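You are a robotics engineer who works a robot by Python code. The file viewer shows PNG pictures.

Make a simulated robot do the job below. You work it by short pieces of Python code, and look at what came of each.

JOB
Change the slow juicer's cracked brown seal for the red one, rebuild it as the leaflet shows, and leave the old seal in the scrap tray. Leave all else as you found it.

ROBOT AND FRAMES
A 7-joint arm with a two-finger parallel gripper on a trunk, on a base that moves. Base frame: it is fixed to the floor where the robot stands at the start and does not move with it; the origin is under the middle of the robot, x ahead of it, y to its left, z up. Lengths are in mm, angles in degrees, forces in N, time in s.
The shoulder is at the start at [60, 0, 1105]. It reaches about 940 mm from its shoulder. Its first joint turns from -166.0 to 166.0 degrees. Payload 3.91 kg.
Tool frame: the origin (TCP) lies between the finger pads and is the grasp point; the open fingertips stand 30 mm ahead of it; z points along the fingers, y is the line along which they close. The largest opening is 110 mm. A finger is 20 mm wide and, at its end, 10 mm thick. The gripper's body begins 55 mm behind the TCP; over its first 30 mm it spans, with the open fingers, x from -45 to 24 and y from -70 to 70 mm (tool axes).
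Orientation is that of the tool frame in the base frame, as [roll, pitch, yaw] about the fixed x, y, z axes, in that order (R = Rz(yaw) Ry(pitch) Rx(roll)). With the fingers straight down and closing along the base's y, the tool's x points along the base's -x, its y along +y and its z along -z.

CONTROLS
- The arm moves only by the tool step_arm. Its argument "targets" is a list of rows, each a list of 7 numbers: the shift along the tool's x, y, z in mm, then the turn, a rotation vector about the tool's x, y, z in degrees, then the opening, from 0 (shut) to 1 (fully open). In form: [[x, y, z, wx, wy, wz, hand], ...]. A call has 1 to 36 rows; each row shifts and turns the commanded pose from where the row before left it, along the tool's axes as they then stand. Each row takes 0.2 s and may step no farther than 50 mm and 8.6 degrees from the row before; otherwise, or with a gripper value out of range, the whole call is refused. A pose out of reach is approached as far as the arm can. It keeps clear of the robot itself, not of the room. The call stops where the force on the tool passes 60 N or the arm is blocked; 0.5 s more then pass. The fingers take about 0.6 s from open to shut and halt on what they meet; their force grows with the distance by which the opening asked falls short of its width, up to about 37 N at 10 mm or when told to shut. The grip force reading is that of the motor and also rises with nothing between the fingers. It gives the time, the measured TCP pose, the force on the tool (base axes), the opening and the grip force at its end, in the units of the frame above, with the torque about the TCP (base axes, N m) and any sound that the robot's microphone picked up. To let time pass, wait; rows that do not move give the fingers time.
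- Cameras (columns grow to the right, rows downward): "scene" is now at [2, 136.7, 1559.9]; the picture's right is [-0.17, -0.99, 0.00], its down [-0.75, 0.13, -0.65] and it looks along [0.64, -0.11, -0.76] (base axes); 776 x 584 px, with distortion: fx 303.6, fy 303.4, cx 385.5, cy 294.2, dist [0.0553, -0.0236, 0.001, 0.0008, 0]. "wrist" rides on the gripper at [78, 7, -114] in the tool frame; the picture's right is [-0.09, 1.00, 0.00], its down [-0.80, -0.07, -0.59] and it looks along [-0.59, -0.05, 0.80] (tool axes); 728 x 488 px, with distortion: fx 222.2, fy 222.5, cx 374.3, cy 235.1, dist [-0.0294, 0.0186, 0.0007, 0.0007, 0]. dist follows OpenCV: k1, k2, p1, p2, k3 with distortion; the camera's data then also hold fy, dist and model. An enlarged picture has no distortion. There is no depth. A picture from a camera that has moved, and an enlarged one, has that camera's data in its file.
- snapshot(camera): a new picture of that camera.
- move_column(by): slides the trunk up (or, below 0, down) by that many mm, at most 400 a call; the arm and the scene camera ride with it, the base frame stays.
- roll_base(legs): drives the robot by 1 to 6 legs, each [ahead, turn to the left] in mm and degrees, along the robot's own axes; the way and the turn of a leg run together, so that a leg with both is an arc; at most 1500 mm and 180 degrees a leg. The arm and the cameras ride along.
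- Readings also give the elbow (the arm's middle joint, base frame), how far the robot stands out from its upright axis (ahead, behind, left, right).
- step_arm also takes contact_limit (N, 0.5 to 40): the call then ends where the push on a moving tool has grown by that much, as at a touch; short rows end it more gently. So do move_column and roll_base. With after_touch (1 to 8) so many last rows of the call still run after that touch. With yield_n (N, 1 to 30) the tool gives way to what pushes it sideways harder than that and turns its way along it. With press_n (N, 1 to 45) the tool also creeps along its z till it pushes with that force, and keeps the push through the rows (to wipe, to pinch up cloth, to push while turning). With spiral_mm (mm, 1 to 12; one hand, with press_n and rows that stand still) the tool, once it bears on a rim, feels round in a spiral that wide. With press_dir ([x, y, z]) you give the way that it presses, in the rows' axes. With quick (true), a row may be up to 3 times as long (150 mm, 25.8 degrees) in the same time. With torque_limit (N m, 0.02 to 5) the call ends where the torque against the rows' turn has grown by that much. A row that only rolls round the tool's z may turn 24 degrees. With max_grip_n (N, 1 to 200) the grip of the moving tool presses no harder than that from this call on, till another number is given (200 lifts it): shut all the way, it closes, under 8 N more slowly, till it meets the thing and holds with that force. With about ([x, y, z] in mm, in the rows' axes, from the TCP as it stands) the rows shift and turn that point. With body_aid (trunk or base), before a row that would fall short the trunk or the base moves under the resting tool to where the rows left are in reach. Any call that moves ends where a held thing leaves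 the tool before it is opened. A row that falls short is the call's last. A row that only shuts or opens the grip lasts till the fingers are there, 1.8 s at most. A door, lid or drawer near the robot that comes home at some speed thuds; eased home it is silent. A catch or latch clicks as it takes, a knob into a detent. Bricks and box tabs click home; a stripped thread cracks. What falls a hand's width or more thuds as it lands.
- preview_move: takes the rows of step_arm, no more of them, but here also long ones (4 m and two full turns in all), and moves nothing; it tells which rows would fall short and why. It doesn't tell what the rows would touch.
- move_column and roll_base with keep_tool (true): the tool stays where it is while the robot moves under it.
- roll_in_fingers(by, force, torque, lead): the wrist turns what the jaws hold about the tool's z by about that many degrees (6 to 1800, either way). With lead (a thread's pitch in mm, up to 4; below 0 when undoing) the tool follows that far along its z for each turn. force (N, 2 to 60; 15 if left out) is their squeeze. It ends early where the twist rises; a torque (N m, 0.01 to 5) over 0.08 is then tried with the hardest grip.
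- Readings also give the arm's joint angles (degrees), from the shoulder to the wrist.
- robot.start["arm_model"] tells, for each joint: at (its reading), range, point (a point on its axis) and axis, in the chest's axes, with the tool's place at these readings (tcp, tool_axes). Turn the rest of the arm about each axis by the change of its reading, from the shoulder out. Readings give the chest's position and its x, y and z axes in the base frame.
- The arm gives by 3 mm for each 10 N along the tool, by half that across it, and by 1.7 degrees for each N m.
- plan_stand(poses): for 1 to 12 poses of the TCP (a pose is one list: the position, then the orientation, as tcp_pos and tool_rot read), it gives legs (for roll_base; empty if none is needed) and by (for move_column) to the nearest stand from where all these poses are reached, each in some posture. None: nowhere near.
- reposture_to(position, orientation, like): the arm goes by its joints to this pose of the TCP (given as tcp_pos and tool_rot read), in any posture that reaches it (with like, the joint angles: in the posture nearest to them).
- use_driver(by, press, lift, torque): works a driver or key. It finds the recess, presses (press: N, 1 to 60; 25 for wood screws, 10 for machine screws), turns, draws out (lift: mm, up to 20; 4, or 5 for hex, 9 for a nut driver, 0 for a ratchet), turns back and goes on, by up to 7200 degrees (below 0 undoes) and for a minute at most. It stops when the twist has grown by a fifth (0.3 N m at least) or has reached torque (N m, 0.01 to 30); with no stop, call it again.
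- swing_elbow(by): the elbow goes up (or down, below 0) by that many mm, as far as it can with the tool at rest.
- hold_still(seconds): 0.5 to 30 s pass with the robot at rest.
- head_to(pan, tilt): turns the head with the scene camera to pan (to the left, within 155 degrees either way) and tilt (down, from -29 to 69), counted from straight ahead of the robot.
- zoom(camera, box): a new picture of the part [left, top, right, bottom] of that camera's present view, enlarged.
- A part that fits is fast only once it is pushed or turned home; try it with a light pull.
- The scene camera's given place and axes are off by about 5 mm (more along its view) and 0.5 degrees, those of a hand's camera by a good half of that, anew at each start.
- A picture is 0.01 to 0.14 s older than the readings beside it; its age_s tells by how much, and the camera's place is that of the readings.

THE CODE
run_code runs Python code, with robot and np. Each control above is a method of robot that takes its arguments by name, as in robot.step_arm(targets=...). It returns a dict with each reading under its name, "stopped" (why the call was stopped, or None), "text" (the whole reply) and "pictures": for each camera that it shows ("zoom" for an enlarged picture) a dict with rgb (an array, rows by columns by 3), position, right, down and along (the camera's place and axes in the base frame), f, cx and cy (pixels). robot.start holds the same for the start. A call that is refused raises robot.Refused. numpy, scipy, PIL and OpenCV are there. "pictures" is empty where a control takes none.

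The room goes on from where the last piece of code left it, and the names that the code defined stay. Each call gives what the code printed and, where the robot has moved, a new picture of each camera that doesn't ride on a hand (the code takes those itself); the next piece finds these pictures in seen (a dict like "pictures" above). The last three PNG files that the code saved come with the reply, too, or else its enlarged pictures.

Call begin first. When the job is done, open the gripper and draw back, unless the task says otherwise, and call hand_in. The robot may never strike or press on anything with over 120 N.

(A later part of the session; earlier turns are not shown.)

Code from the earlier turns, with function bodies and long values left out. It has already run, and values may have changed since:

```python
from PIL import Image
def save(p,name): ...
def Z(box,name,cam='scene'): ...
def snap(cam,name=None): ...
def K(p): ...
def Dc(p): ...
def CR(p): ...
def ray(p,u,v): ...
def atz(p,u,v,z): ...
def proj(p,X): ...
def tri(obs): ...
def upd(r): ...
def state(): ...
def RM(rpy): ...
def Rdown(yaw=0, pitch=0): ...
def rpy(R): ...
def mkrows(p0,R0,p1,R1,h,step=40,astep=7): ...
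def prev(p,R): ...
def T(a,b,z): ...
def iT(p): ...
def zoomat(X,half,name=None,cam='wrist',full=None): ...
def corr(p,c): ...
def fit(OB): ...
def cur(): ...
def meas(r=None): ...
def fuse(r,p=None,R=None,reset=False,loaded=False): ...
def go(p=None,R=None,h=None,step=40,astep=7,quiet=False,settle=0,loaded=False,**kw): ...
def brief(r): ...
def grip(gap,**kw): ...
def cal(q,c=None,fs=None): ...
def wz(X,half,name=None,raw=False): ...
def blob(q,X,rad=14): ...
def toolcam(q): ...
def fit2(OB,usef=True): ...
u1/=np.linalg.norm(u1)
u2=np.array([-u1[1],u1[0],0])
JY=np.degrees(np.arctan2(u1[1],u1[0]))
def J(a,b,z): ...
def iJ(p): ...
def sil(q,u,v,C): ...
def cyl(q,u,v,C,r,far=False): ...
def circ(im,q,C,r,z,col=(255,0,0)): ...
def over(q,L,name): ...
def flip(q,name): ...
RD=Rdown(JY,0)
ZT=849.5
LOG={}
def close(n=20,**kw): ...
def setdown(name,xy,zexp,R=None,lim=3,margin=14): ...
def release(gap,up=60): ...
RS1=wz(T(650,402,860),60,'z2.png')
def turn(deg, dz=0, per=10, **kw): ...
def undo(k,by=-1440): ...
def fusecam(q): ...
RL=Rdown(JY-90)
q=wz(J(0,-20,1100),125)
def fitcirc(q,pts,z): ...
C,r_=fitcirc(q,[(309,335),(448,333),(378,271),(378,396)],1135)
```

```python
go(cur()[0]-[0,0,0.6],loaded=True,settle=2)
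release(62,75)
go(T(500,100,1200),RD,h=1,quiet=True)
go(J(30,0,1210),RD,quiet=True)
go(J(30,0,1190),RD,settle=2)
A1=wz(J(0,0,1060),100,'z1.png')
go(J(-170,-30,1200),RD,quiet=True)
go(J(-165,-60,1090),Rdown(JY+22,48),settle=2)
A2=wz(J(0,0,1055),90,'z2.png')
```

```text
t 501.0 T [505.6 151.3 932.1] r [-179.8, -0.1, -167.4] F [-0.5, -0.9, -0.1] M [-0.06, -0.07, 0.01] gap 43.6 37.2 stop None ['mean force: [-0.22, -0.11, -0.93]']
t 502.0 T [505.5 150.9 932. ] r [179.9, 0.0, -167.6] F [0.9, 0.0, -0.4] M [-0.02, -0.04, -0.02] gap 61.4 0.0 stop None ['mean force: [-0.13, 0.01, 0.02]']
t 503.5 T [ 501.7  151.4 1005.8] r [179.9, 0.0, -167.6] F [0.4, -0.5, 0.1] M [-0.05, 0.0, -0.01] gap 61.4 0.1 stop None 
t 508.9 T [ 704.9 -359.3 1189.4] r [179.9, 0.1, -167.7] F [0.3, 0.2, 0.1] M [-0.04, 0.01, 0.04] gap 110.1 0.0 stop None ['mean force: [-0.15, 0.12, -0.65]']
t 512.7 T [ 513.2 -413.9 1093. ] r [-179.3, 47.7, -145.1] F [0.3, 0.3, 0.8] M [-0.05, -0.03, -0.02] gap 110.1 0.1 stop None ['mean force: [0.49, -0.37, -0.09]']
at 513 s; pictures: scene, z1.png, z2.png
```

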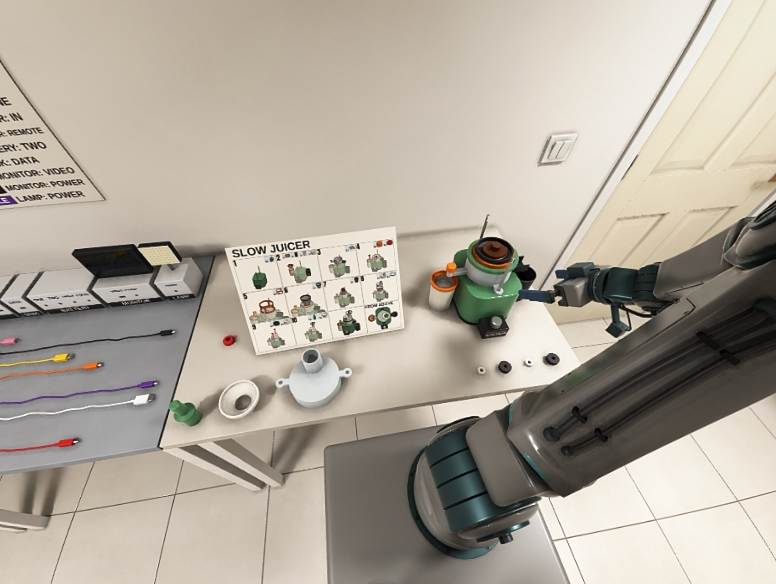

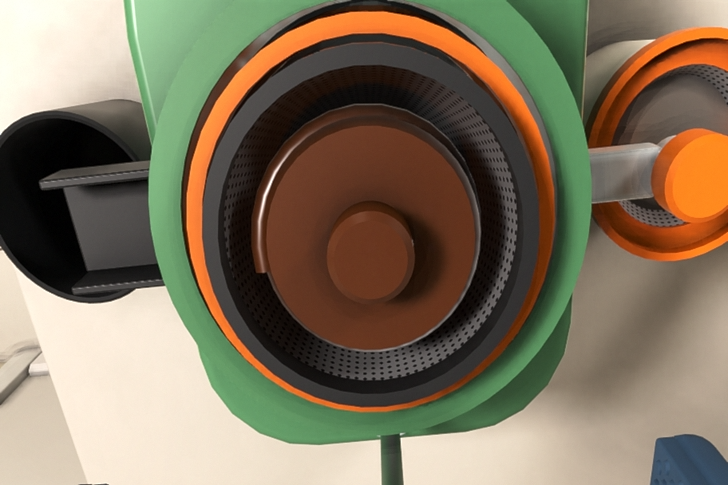

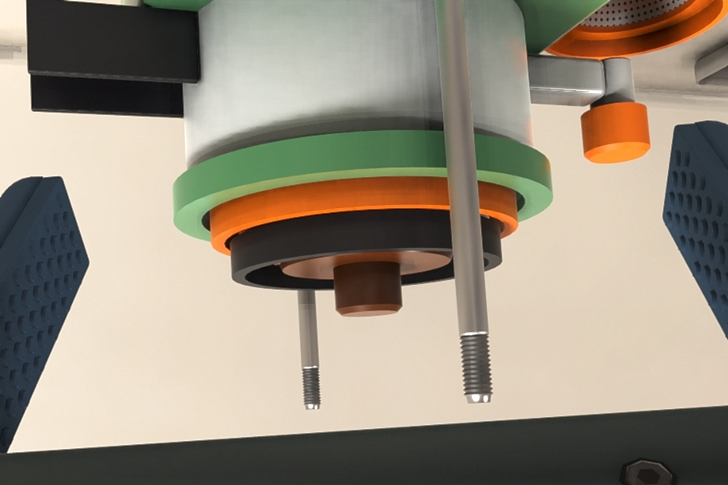

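```python
JC0=J(1,0,0)
print('ring',[sil(A2,*uv,JC0) for uv in [(173,187),(173,218),(551,166),(552,196),(202,220),(525,201)]])
print('cage',[sil(A2,*uv,JC0) for uv in [(211,240),(517,222)]])
print('str',[sil(A2,*uv,JC0) for uv in [(232,275),(501,259)]])
print('aug',[sil(A2,*uv,JC0) for uv in [(280,268),(452,260),(336,309),(402,305),(334,270),(400,267)]])
print('bowl',[sil(A2,*uv,JC0) for uv in [(186,165),(531,140)]])
print('front z: ring',cyl(A2,360,131,JC0,67.5),cyl(A2,360,168,JC0,67.5),'cage top',cyl(A2,362,205,JC0,55),'str top',cyl(A2,364,250,JC0,48),'knob top',cyl(A2,368,311,JC0,11))
for nm,pts,z in [('ring out',[(149,200),(590,185),(175,80),(190,320),(540,355),(385,432)],1043),
 ('cage out',[(187,200),(555,200),(370,11),(375,412),(240,68),(500,68)],1055),
 ('cage in',[(370,33),(251,85),(490,85)],1055),
 ('str out',[(203,220),(538,210),(370,41),(375,407)],1065),('str in',[(221,220),(520,215),(370,65),(375,394)],1065),
 ('aug',[(266,235),(475,235),(372,124),(372,350)],1065),('knob',[(327,255),(413,255),(370,208),(370,303)],1080)]:
    C,r_=fitcirc(A1,pts,z); print(nm,iJ(C),round(r_,1))
```

```text
ring [array([  67. , 1032.1]), array([  67.4, 1043.2]), array([  68.5, 1033.7]), array([  67.9, 1044.3]), array([  57.4, 1043.7]), array([  58.6, 1044.6])]
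cage [array([  54.6, 1050.9]), array([  55.2, 1051.7])]
str [array([  47.8, 1063.5]), array([  48.6, 1064.1])]
aug [array([  30.7, 1061.4]), array([  31.4, 1062.6]), array([  11.4, 1077.2]), array([  12.4, 1077.3]), array([  11.3, 1063. ]), array([  12.6, 1063.5])]
bowl [array([  62.1, 1023.9]), array([  62.4, 1023.3])]
front z: ring 1033.4 1044.3 cage top 1052.3 str top 1064.8 knob top 1079.8
ring out [  -1.04    1.69 1043.  ] 67.4
cage out [  -0.9     1.01 1055.  ] 54.2
cage in [   0.92    0.79 1055.  ] 51.2
str out [  -0.65    0.97 1065.  ] 47.9
str in [  -0.33    0.92 1065.  ] 43.1
aug [  -1.03    0.91 1065.  ] 29.9
knob [  -1.34    0.79 1080.  ] 11.8
at 513 s; pictures: none, as the robot has not moved
```

```python
go(J(-170,-30,1200),RD,h=42/110,quiet=True)
go(J(0,0.8,1200),RD,quiet=True)
go(J(0,0.8,1124),RD,step=20,settle=1,quiet=True)
go(J(0,0.8,1120),RD,step=2,settle=2)
q=wz(J(0,0,1070),100); LOG['aug_pic0']=q
C=J(0,0.8,0)
over(q,[(C,12,1078),(C,31,1064),(C,48,1064.5),(C,55,1052)],'z1.png')
```

```text
t 518.4 T [ 675.8 -356.2 1119.3] r [179.9, 0.0, -167.5] F [-0.2, 0.5, -0.1] M [-0.02, 0.02, -0.02] gap 42.1 0.2 stop None ['mean force: [-0.08, 0.21, -0.23]']
at 518 s; pictures: scene, z1.png
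```

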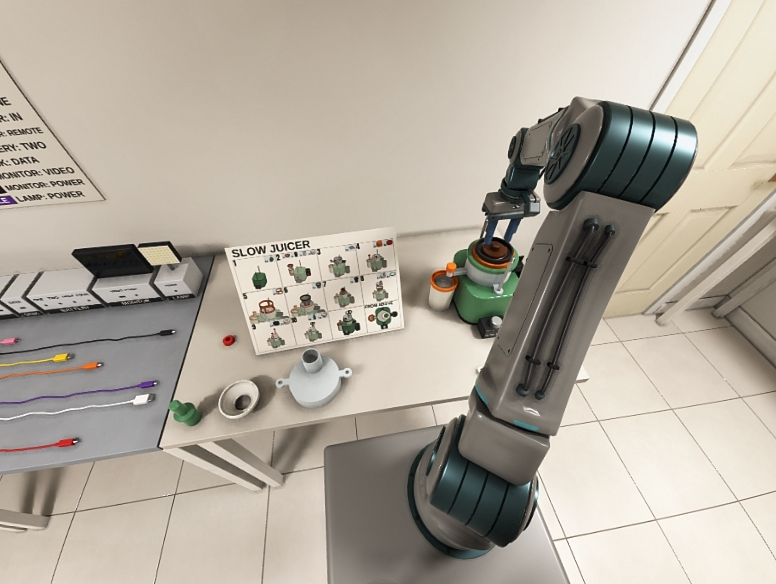

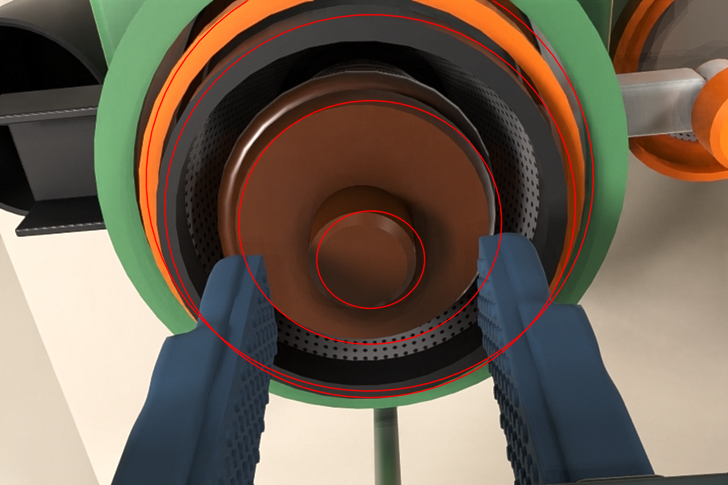

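```python
C,r_=fitcirc(q,[(309,260),(417,260),(363,211),(365,309)],1078); print(iJ(C),r_)
go([C[0],C[1],1096.5],RD,step=5,settle=1,contact_limit=5)
close(35)
LOG['aug_grip']=cur()
LOG['aug_pic1']=wz(cur()[0]-[0,0,30],100,'z1.png')
go(cur()[0]+[0,0,12],step=2,contact_limit=12,loaded=True,settle=2)
LOG['aug_pic2']=wz(cur()[0]-[0,0,30],100,'z2.png')
```

```text
[   0.09   -0.81 1078.  ] 12.065263998186095
t 520.0 T [ 675.1 -358.5 1094.8] r [179.9, 0.0, -167.5] F [-0.4, 0.0, -0.8] M [0.02, 0.0, -0.02] gap 42.1 0.0 stop None 
t 521.0 T [ 675.1 -358.6 1094.8] r [179.9, 0.0, -167.5] F [0.8, -0.3, -0.6] M [0.0, -0.01, 0.01] gap 23.0 37.0 stop None ['mean force: [-0.03, -0.05, 0.23]']
t 522.8 T [ 675.4 -358.9 1107.6] r [179.9, 0.0, -167.5] F [0.6, -1.0, -2.2] M [-0.03, 0.04, -0.03] gap 23.0 37.3 stop None ['mean force: [-0.47, -0.2, -1.91]']
at 523 s; pictures: scene, z1.png, z2.png
```

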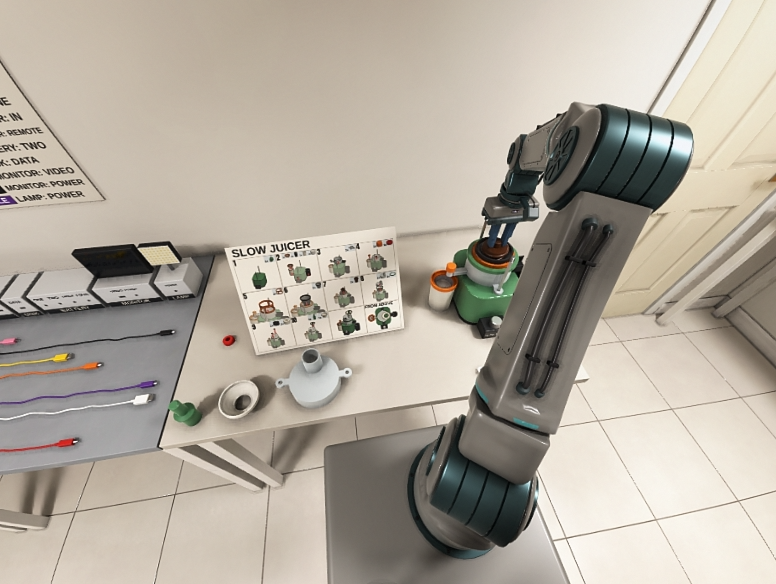

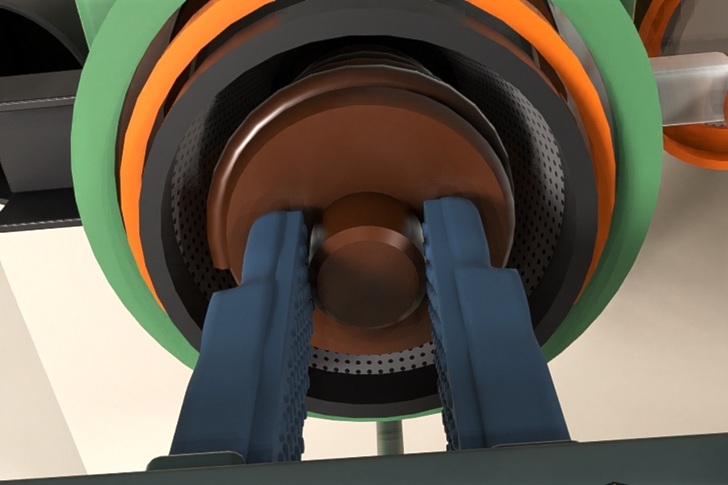

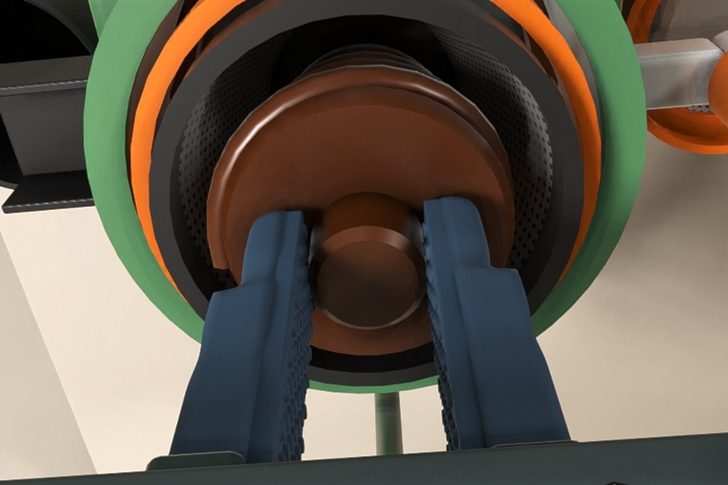

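```python
go(cur()[0]+[0,0,18],step=3,contact_limit=8,settle=2)
LOG['aug_pic3']=wz(cur()[0]-[0,0,30],100,'z1.png'); LOG['aug_p3']=cur()
go(cur()[0]+[0,0,115],step=10,settle=2)
q=wz(J(0,0,1040),70,'z2.png')
go(J(-110,130,1245),step=25,settle=1)
qs=zoomat(cur()[0]-[0,0,70],50,'z3.png',cam='scene')
```

```text
t 524.8 T [ 676.2 -358.3 1124.7] r [179.9, 0.0, -167.5] F [-0.6, 0.5, -1.1] M [0.0, 0.04, 0.02] gap 23.0 36.6 stop None ['mean force: [-0.07, -0.2, -1.88]']
t 527.7 T [ 676.6 -358.9 1241.1] r [179.9, 0.0, -167.5] F [-0.1, 0.0, -2.1] M [0.02, 0.02, 0.0] gap 23.0 36.7 stop None ['mean force: [0.1, 0.12, -1.74]']
t 529.7 T [ 567.  -225.  1244.2] r [179.9, 0.0, -167.5] F [0.6, 0.4, -1.4] M [0.0, 0.02, 0.01] gap 23.0 36.5 stop None
at 530 s; pictures: scene, z1.png, z2.png, z3.png
```

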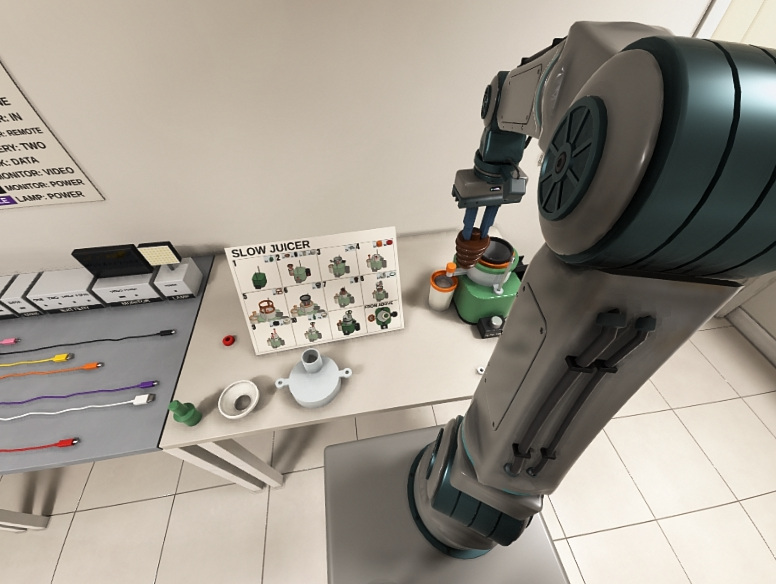

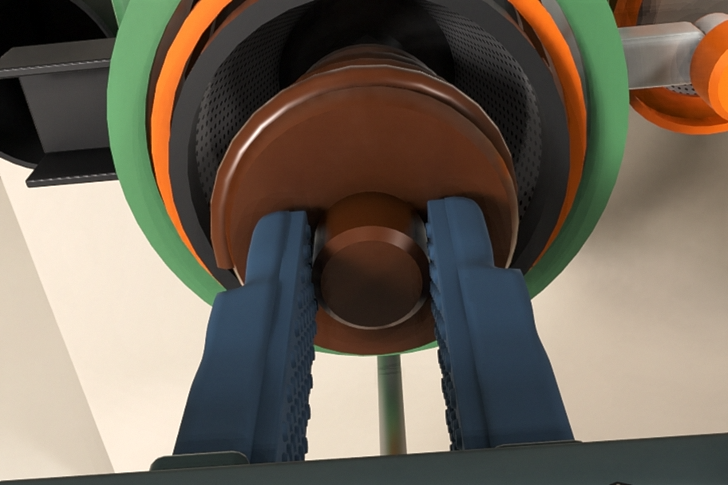

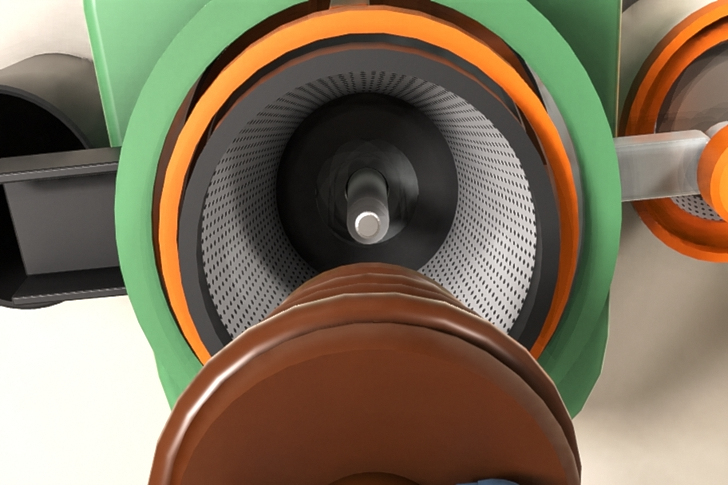

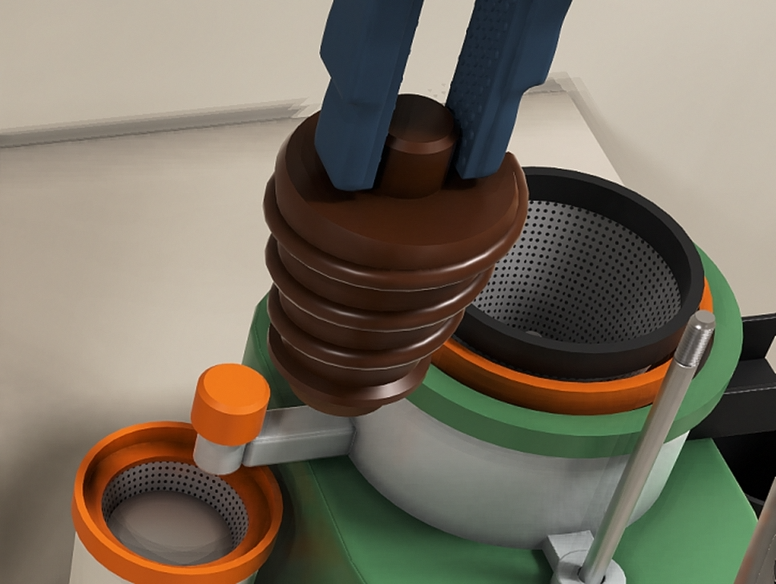

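```python
go(T(545,5,1200),RD,quiet=True)
r=setdown('aug',T(545,5,0),ZT+100,margin=25,lim=4)
brief(r)
q=wz(cur()[0]-[0,0,30],100,'z1.png')
```

```text
touch [542.84   4.36 961.1 ] [-1.5, -0.1, -0.6] 23.0
t 536.3 T [542.8   4.4 961.1] r [179.9, 0.0, -167.5] F [-1.5, -0.1, -0.6] M [0.0, 0.06, -0.02] gap 23.0 37.5 stop stopped in row 8: the force on the tool changed by as much as was asked; the commanded pose now lies on the row's line, as far along as the tool got ["stopped in row 8: the force on the tool changed by as much as was asked; the commanded pose now lies on the row's line, as far along as the tool got"]
at 536 s; pictures: scene, z1.png
```

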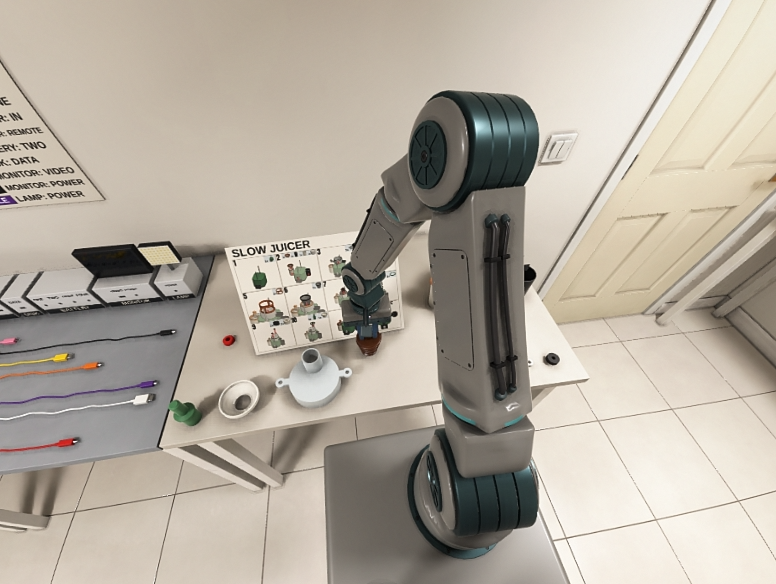

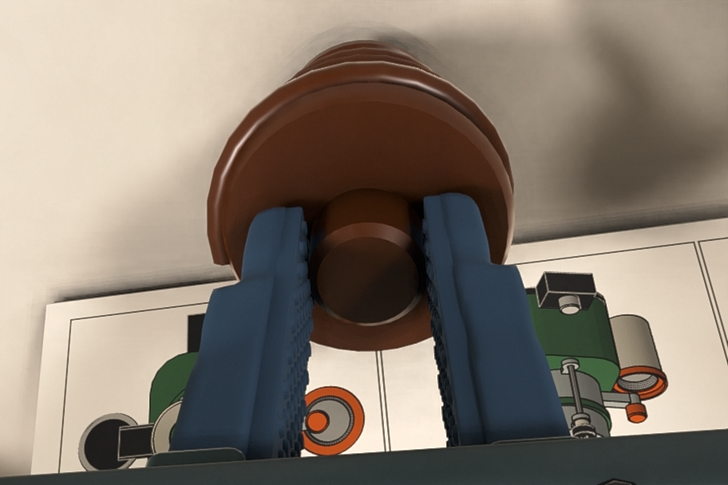

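```python
go(cur()[0]-[0,0,0.4],loaded=True,settle=2)
release(44,60)
LOG['aug_pic4']=wz(T(545,5,930),80,'z1.png')
go(T(540,-30,1200),RD,h=1,quiet=True)
go(J(0,-0.3,1200),RD,quiet=True)
go(J(0,-0.3,1114),RD,step=20,settle=1,quiet=True)
go(J(0,-0.3,1110),RD,step=2,settle=2)
q=wz(J(0,0,1060),110); LOG['str_pic0']=q
C=J(0,-0.3,0)
over(q,[(C,48,1064.5),(C,43,1064.5),(C,55,1052)],'z2.png')
```

```text
t 537.0 T [543.1   4.4 961.1] r [179.9, -0.1, -167.5] F [-1.0, 0.0, -1.1] M [-0.05, 0.02, 0.0] gap 23.0 37.2 stop None ['mean force: [-1.13, -0.25, -0.32]']
t 538.0 T [543.2   4.6 961. ] r [179.9, -0.1, -167.5] F [-0.4, 0.6, 0.8] M [0.0, 0.01, -0.02] gap 44.1 0.1 stop None ['mean force: [-0.15, -0.19, -0.01]']
t 539.1 T [ 546.6    5.5 1022.1] r [180.0, 0.0, -167.5] F [0.1, -0.4, -0.2] M [-0.04, 0.01, 0.01] gap 44.1 0.1 stop None 
t 545.5 T [ 675.9 -358.6 1109.7] r [180.0, 0.1, -167.5] F [0.4, 0.1, -0.5] M [0.0, -0.01, -0.02] gap 110.0 0.1 stop None ['mean force: [0.04, -0.17, -0.65]']
at 546 s; pictures: scene, z1.png, z2.png
```

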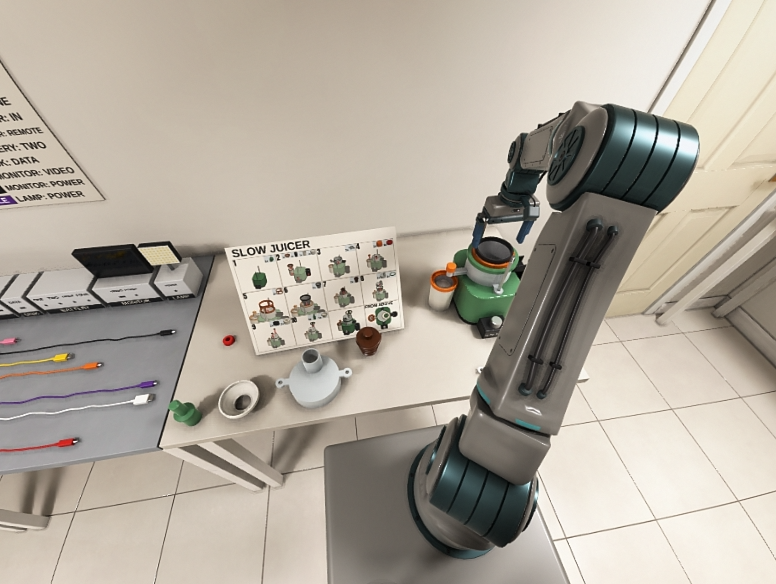

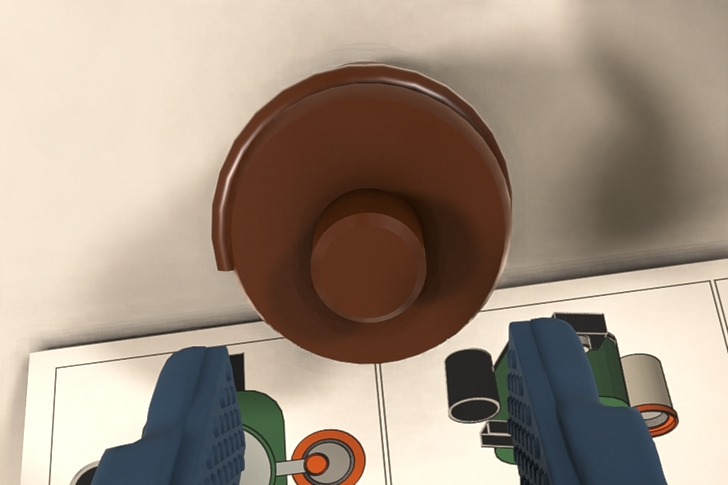

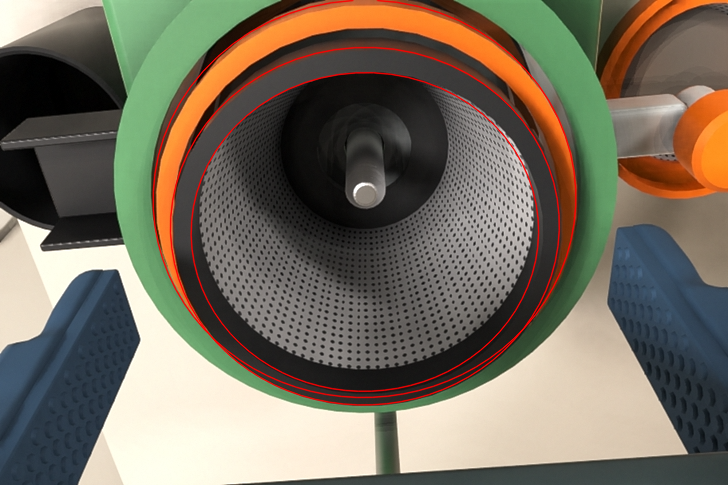

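```python
go(J(0.2,-0.3,1085),RD,step=5,settle=1,contact_limit=5)
close(20)
LOG['str_grip']=cur()
LOG['str_pic1']=wz(cur()[0]-[0,0,30],110,'z1.png')
go(cur()[0]+[0,0,12],step=2,contact_limit=10,loaded=True,settle=2)
LOG['str_pic2']=wz(cur()[0]-[0,0,30],110,'z2.png')
```

```text
t 547.1 T [ 674.3 -358.1 1085.1] r [180.0, 0.1, -167.5] F [0.6, -0.7, 0.0] M [-0.02, -0.03, 0.0] gap 110.0 0.0 stop None 
t 548.5 T [ 675.6 -358.  1083.2] r [180.0, 0.1, -167.5] F [0.8, 0.8, 0.3] M [-0.01, 0.01, -0.01] gap 95.7 18.0 stop None ['mean force: [0.0, 0.08, -0.05]']
t 550.3 T [ 675.9 -359.8 1095.9] r [180.0, 0.1, -167.5] F [-0.5, 0.5, -1.1] M [-0.02, 0.01, 0.02] gap 95.7 17.8 stop None ['mean force: [-0.21, -0.2, -0.82]']
at 550 s; pictures: scene, z1.png, z2.png
```

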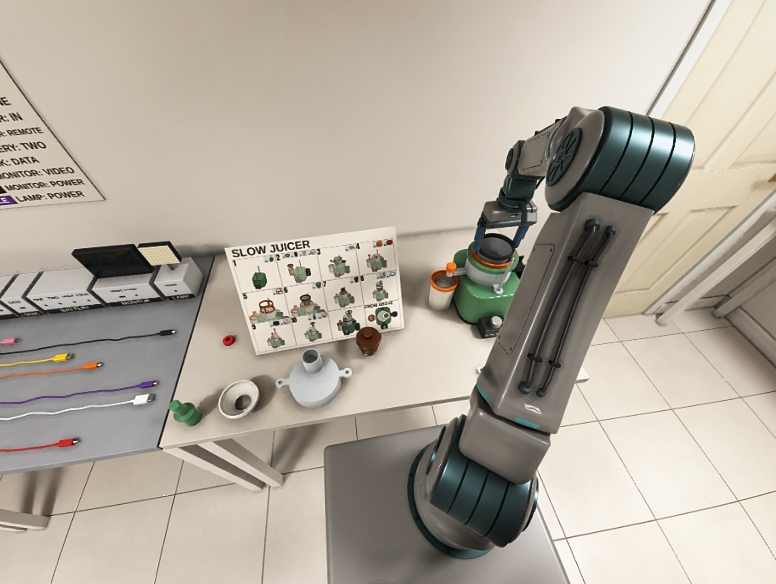

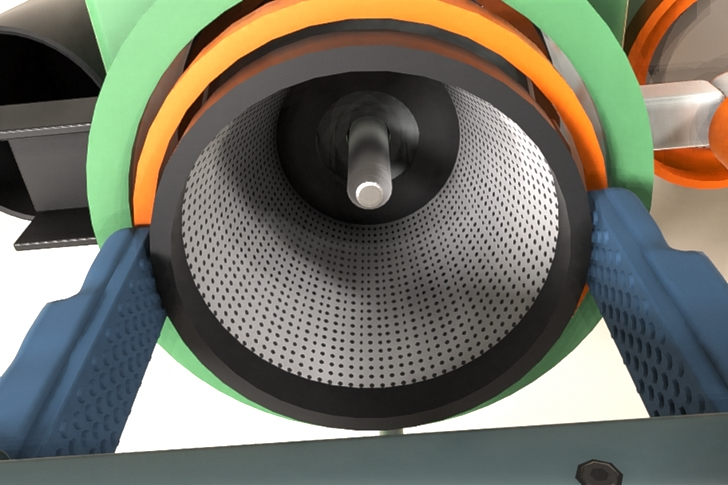

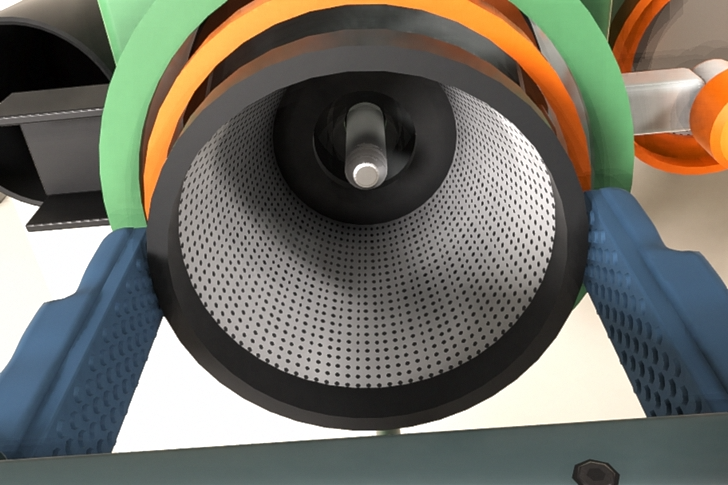

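```python
go(cur()[0]+[0,0,30],step=5,contact_limit=8,settle=1)
LOG['str_pic3']=wz(cur()[0]-[0,0,30],110,'z1.png')
go(cur()[0]+[0,0,115],step=12,settle=1)
go(T(500,-150,1240),RD,step=30,quiet=True)
r=setdown('str',T(452,-60,0),ZT+108,margin=25)
brief(r)
q=wz(cur()[0]-[0,0,30],110,'z2.png')
```

```text
t 551.9 T [ 674.7 -359.2 1127.1] r [180.0, 0.1, -167.5] F [-0.7, 0.5, -0.8] M [0.0, 0.0, -0.02] gap 95.7 18.3 stop None 
t 554.3 T [ 677.1 -357.3 1242.6] r [180.0, 0.1, -167.5] F [-1.1, 0.1, -0.9] M [0.03, 0.02, 0.0] gap 95.7 17.5 stop None 
NO TOUCH [453.99 -60.47 969.8 ] [0.1, 0.2, -0.5] 95.7
t 561.8 T [454.  -60.5 969.8] r [-180.0, -0.3, -167.5] F [0.1, 0.2, -0.5] M [0.0, 0.01, 0.01] gap 95.7 18.2 stop None ['out of reach, approached as far as the arm can: row 6 (row 6: joint 4 at its end (1 is at the shoulder); short by 4.0 mm and 0.0 degrees)']
at 562 s; pictures: scene, z1.png, z2.png
```

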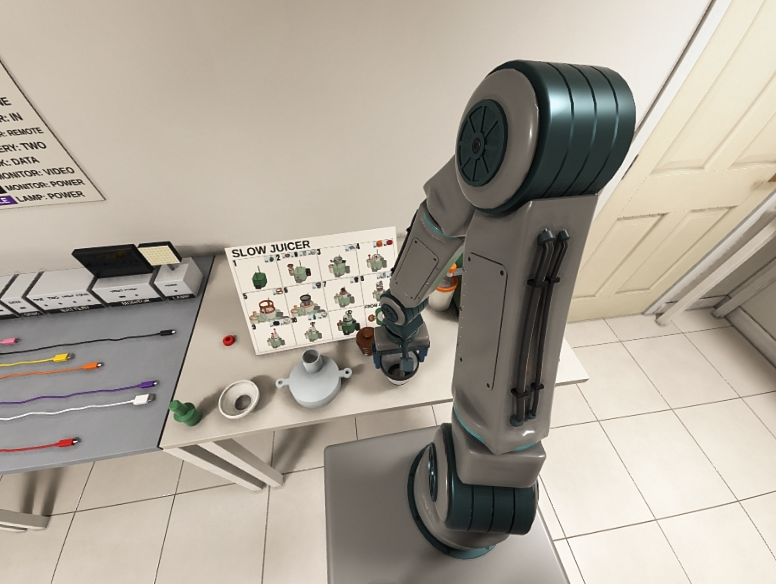

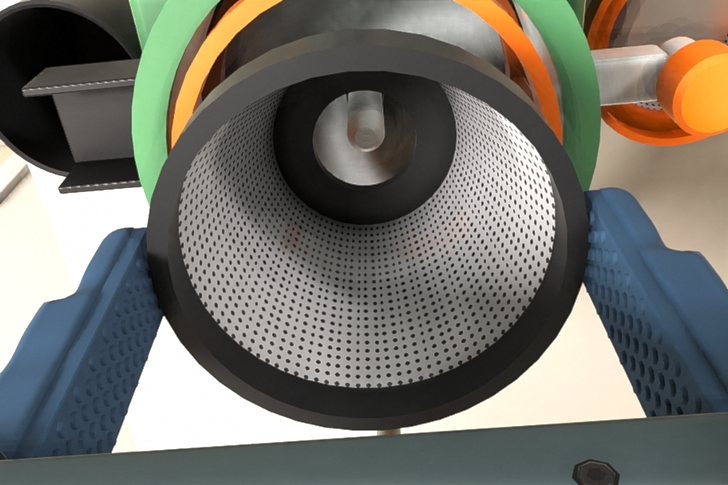

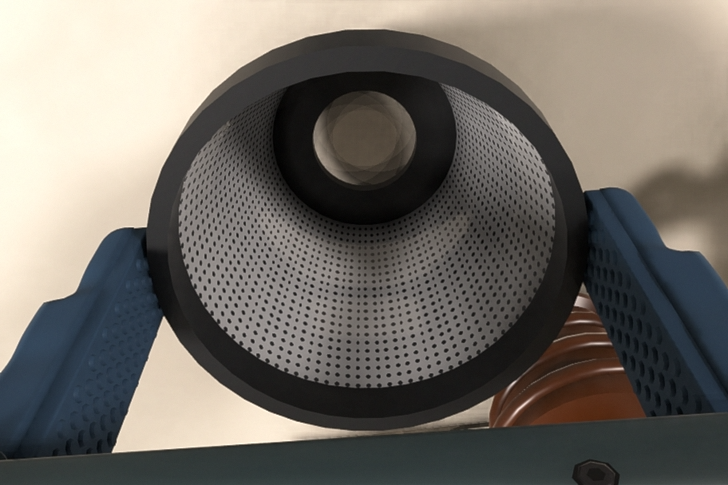

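```python
go(T(472,-75,972),RD,step=10)
r=go(T(472,-75,935),RD,step=2.5,contact_limit=3)
LOG['str_table']=(np.r_[T(472,-75,0)[:2],cur()[0][2]],RD)
if r['stopped'] and 'force' in r['stopped']:
    release(110,70)
    q=wz(T(472,-75,900),110,'z1.png')
    go(T(520,-120,1200),RD,quiet=True)
    go(J(30,0,1200),RD,quiet=True)
    go(J(30,0,1150),RD,settle=2)
    B1=wz(J(0,0,1010),100,'z2.png')
```

```text
t 563.0 T [471.6 -75.6 973.1] r [-179.9, 0.1, -167.4] F [0.2, -0.4, -0.3] M [0.01, 0.0, 0.02] gap 95.7 18.3 stop None 
t 566.0 T [471.8 -75.7 950.2] r [-179.9, 0.1, -167.4] F [0.2, -0.2, 0.8] M [0.03, 0.03, -0.02] gap 95.7 18.4 stop stopped in row 12: the force on the tool changed by as much as was asked; the commanded pose now lies on the row's line, as far along as the tool got ["stopped in row 12: the force on the tool changed by as much as was asked; the commanded pose now lies on the row's line, as far along as the tool got"]
t 567.0 T [471.8 -75.6 950.1] r [-179.9, 0.1, -167.4] F [-0.2, 0.9, 0.1] M [0.02, -0.03, 0.01] gap 110.1 0.1 stop None ['mean force: [0.04, -0.19, 0.07]']
t 568.2 T [ 472.3  -74.1 1020.7] r [-179.8, 0.2, -167.4] F [-0.2, 0.1, -0.5] M [-0.04, 0.01, 0.01] gap 110.1 0.1 stop None 
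t 572.7 T [ 706.2 -358.5 1149.3] r [-179.9, 0.1, -167.6] F [-0.7, -0.8, -0.2] M [-0.01, -0.03, -0.02] gap 110.1 0.0 stop None ['mean force: [0.32, -0.24, -0.54]']
at 573 s; pictures: scene, z1.png, z2.png
```

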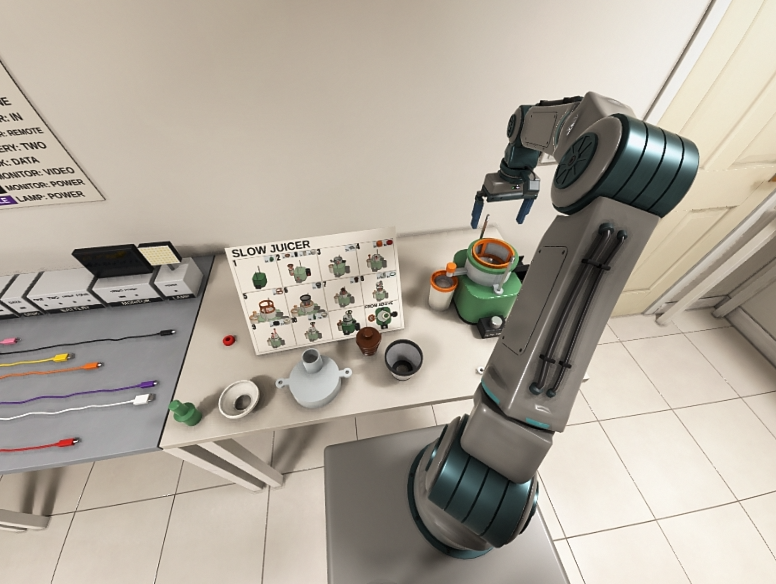

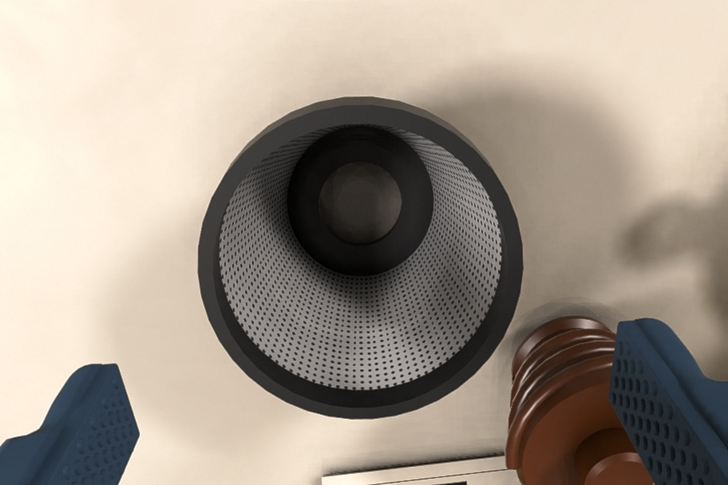

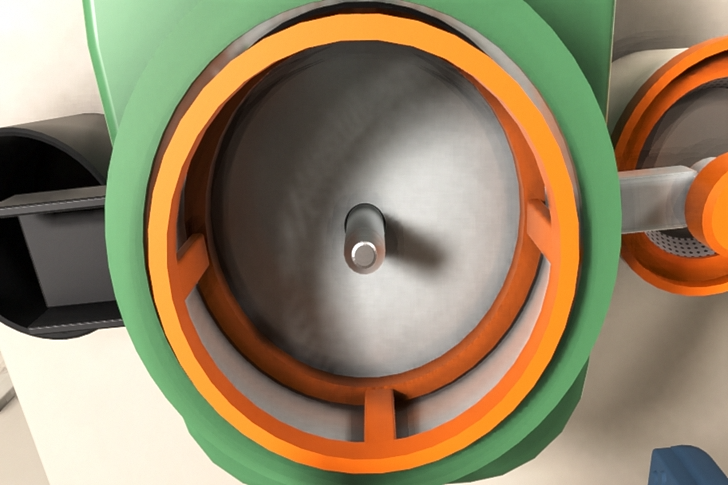

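```python
go(J(30,0,1200),RD,quiet=True)
go(T(540,-190,1200),RD,quiet=True)
tp,tR=T(550,-120,935),Rdown(JY+88,50)
go(T(545,-130,1120),Rdown(JY+88,20),quiet=True)
prev(T(550,-130,1000),tR)
qs=zoomat(T(545,5,890),30,'z1.png',cam='scene')
```

```text
every row is in reach
at 578 s; pictures: scene, z1.png
```

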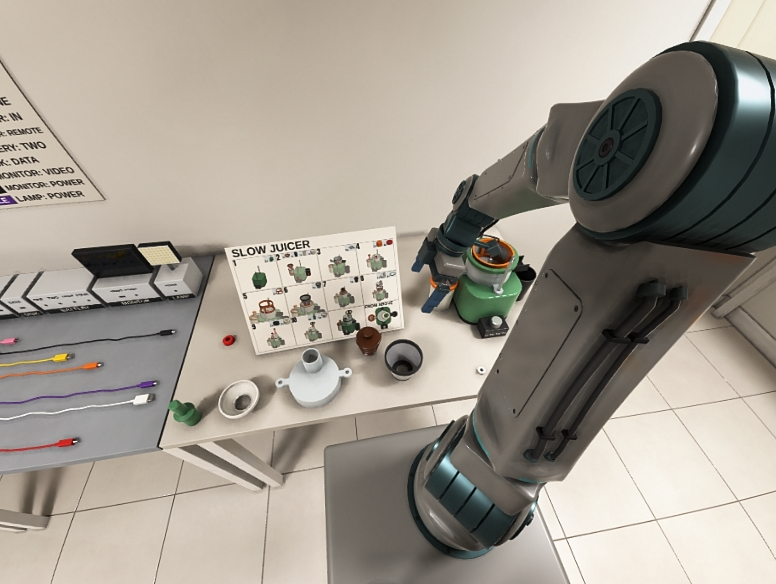

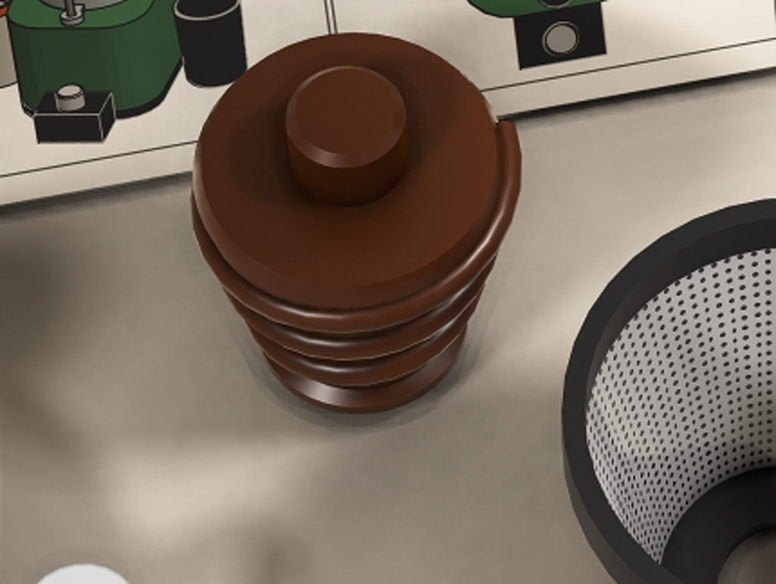

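```python
go(T(550,-110,1060),Rdown(JY+90,40),h=60/110,quiet=True)
go(T(550,-110,985),Rdown(JY+90,40),step=15,settle=2,contact_limit=5)
AU1=wz(T(545,5,880),60); flip(AU1,'z1.png')
flip(snap('wrist'),'w.png')
```

```text
t 583.1 T [ 549.4 -110.1  984.5] r [180.0, 39.9, -77.7] F [-0.4, 0.4, 0.0] M [-0.02, -0.01, 0.01] gap 59.8 0.1 stop None ['mean force: [-0.23, -0.42, 0.1]']
at 583 s; pictures: scene, z1.png, w.png
```

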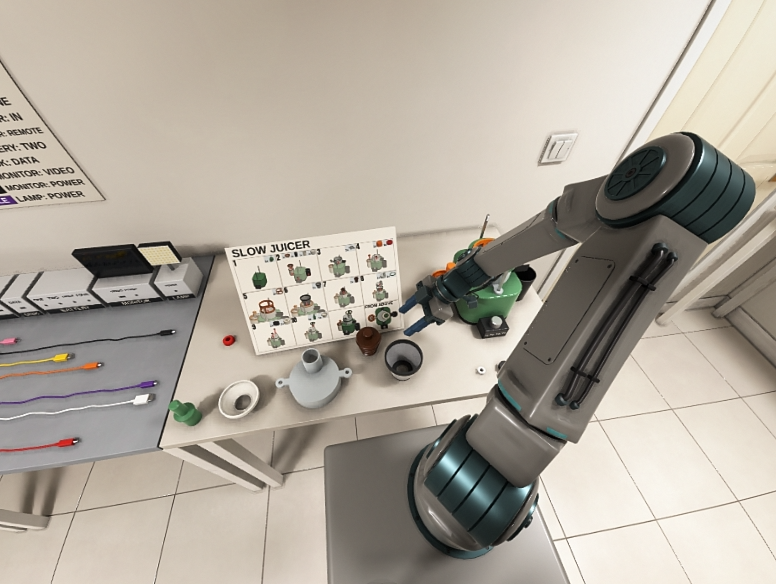

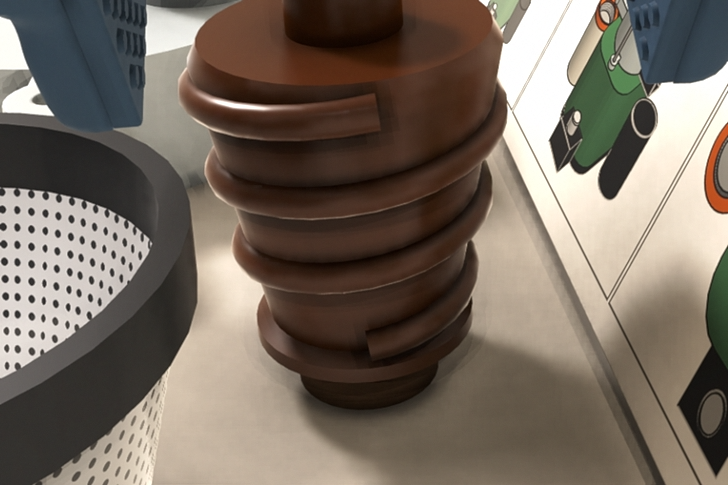

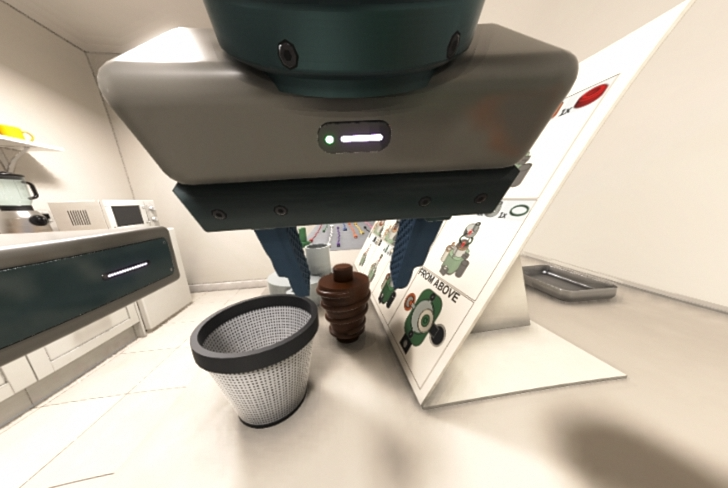

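```python
AC=T(545,5,0)
def uf(u,v): return 727-u,484-v
print([sil(AU1,*uf(*uv),AC) for uv in [(302,380),(438,371),(258,328),(471,314)]])
print('front z',cyl(AU1,*uf(370,409),AC,15),cyl(AU1,*uf(368,382),AC,24),cyl(AU1,*uf(368,367),AC,24))
q=wz(T(545,5,862),25); im=np.asarray(q['rgb'])[::-1,::-1].astype(float); Image.fromarray((255*(im/255)**0.6).astype(np.uint8)).save('z1.png')
for z in (863,865.5,868):
    C,r_=fitcirc(RS1,[(290,219),(354,221),(322,189),(322,251)],z); C2,r2=fitcirc(RS1,[(259,220),(386,220),(322,280)],z); print(z,iT(C),r_,r2)
print(iT(fitcirc(RS1,[(249,205),(397,200),(322,127),(275,148),(370,146)],852)[0]),fitcirc(RS1,[(249,205),(397,200),(322,127),(275,148),(370,146)],852)[1])
```

```text
[array([ 14.5, 847.3]), array([ 15.4, 846.3]), array([ 22.8, 861.8]), array([ 23.3, 860.3])]
front z 848.8 861.6 864.9
863 [642.39 394.1  863.  ] 6.5319095519465185 12.849265095613061
865.5 [641.38 394.42 865.5 ] 6.4676172705003685 12.72279234498574
868 [640.38 394.74 868.  ] 6.403324989085812 12.596319594377734
[642.87 393.69 852.  ] 15.467743028553144
at 583 s; pictures: z1.png
```

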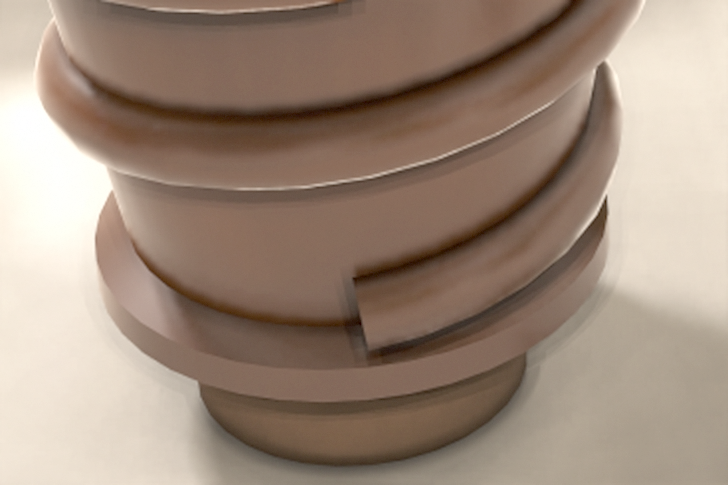

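```python
go(T(550,-110,1080),Rdown(JY+90,40),h=44/110,step=20,quiet=True)
go(T(545,5,1080),RD,quiet=True)
go(T(545,5,990),RD,step=20,settle=1,quiet=True)
go(T(545,5,986),RD,step=2,settle=2)
q=wz(T(545,5,940),80)
over(q,[(T(545,5,0),12,942.5),(T(545,5,0),31,929)],'z1.png')
```

```text
t 590.9 T [543.6   5.4 986.6] r [-180.0, 0.1, -167.6] F [0.3, 0.5, 0.0] M [0.01, -0.01, 0.02] gap 44.0 0.1 stop None ['mean force: [0.87, 0.05, 0.01]']
at 591 s; pictures: scene, z1.png
```

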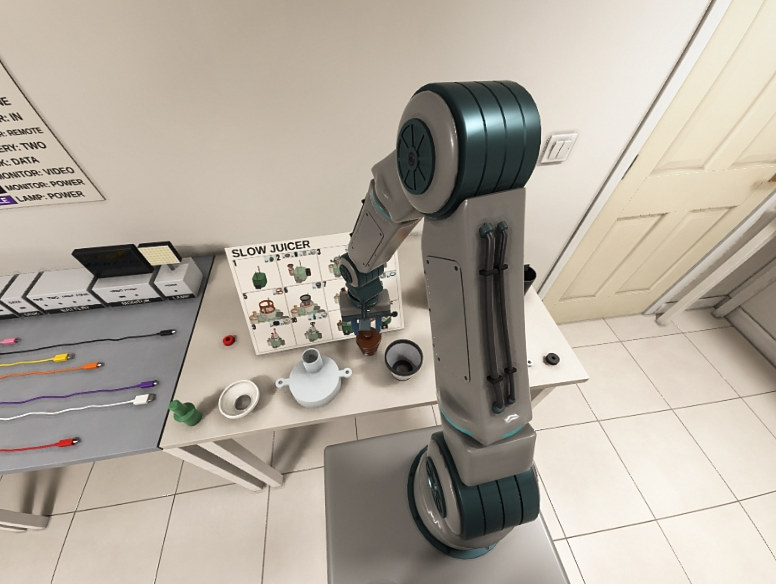

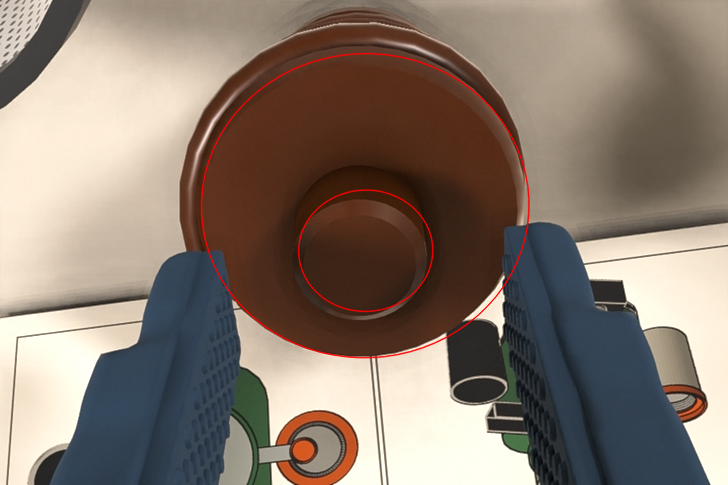

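```python
C,r_=fitcirc(q,[(294,260),(427,260),(360,199),(362,321)],943); print(iT(C),r_)
go([C[0],C[1],961.5],RD,step=5,settle=1,contact_limit=5)
close(35)
AUGP=cur()[0]
go(cur()[0]+[0,0,8],step=2,settle=3,loaded=True)
go(cur()[0]+[0,0,72],step=10,settle=3)
q=wz(T(545,5,880),80,'z1.png')
qs=zoomat(T(545,5,900),40,'z2.png',cam='scene')
```

```text
[546.59   3.97 943.  ] 12.062517873883767
t 592.3 T [546.4   3.3 961.6] r [-180.0, 0.1, -167.6] F [0.1, -0.5, -0.3] M [-0.03, 0.01, 0.03] gap 44.0 0.2 stop None 
t 593.6 T [546.4   3.8 961.5] r [179.9, -0.3, -167.6] F [-0.3, -0.4, 0.1] M [-0.02, -0.15, 0.01] gap 23.3 36.7 stop None ['mean force: [0.25, -0.04, -0.02]']
t 595.0 T [548.    4.2 968.9] r [179.9, -0.4, -167.6] F [-0.2, 0.6, -1.6] M [0.02, -0.05, -0.02] gap 23.3 36.7 stop None ['mean force: [-0.07, -0.09, -2.2]']
t 597.3 T [ 548.2    3.9 1041.5] r [179.9, -0.4, -167.6] F [-0.3, 0.3, -1.3] M [-0.01, -0.02, -0.04] gap 23.3 36.6 stop None ['mean force: [-0.1, -0.08, -1.73]']
at 597 s; pictures: scene, z1.png, z2.png
```

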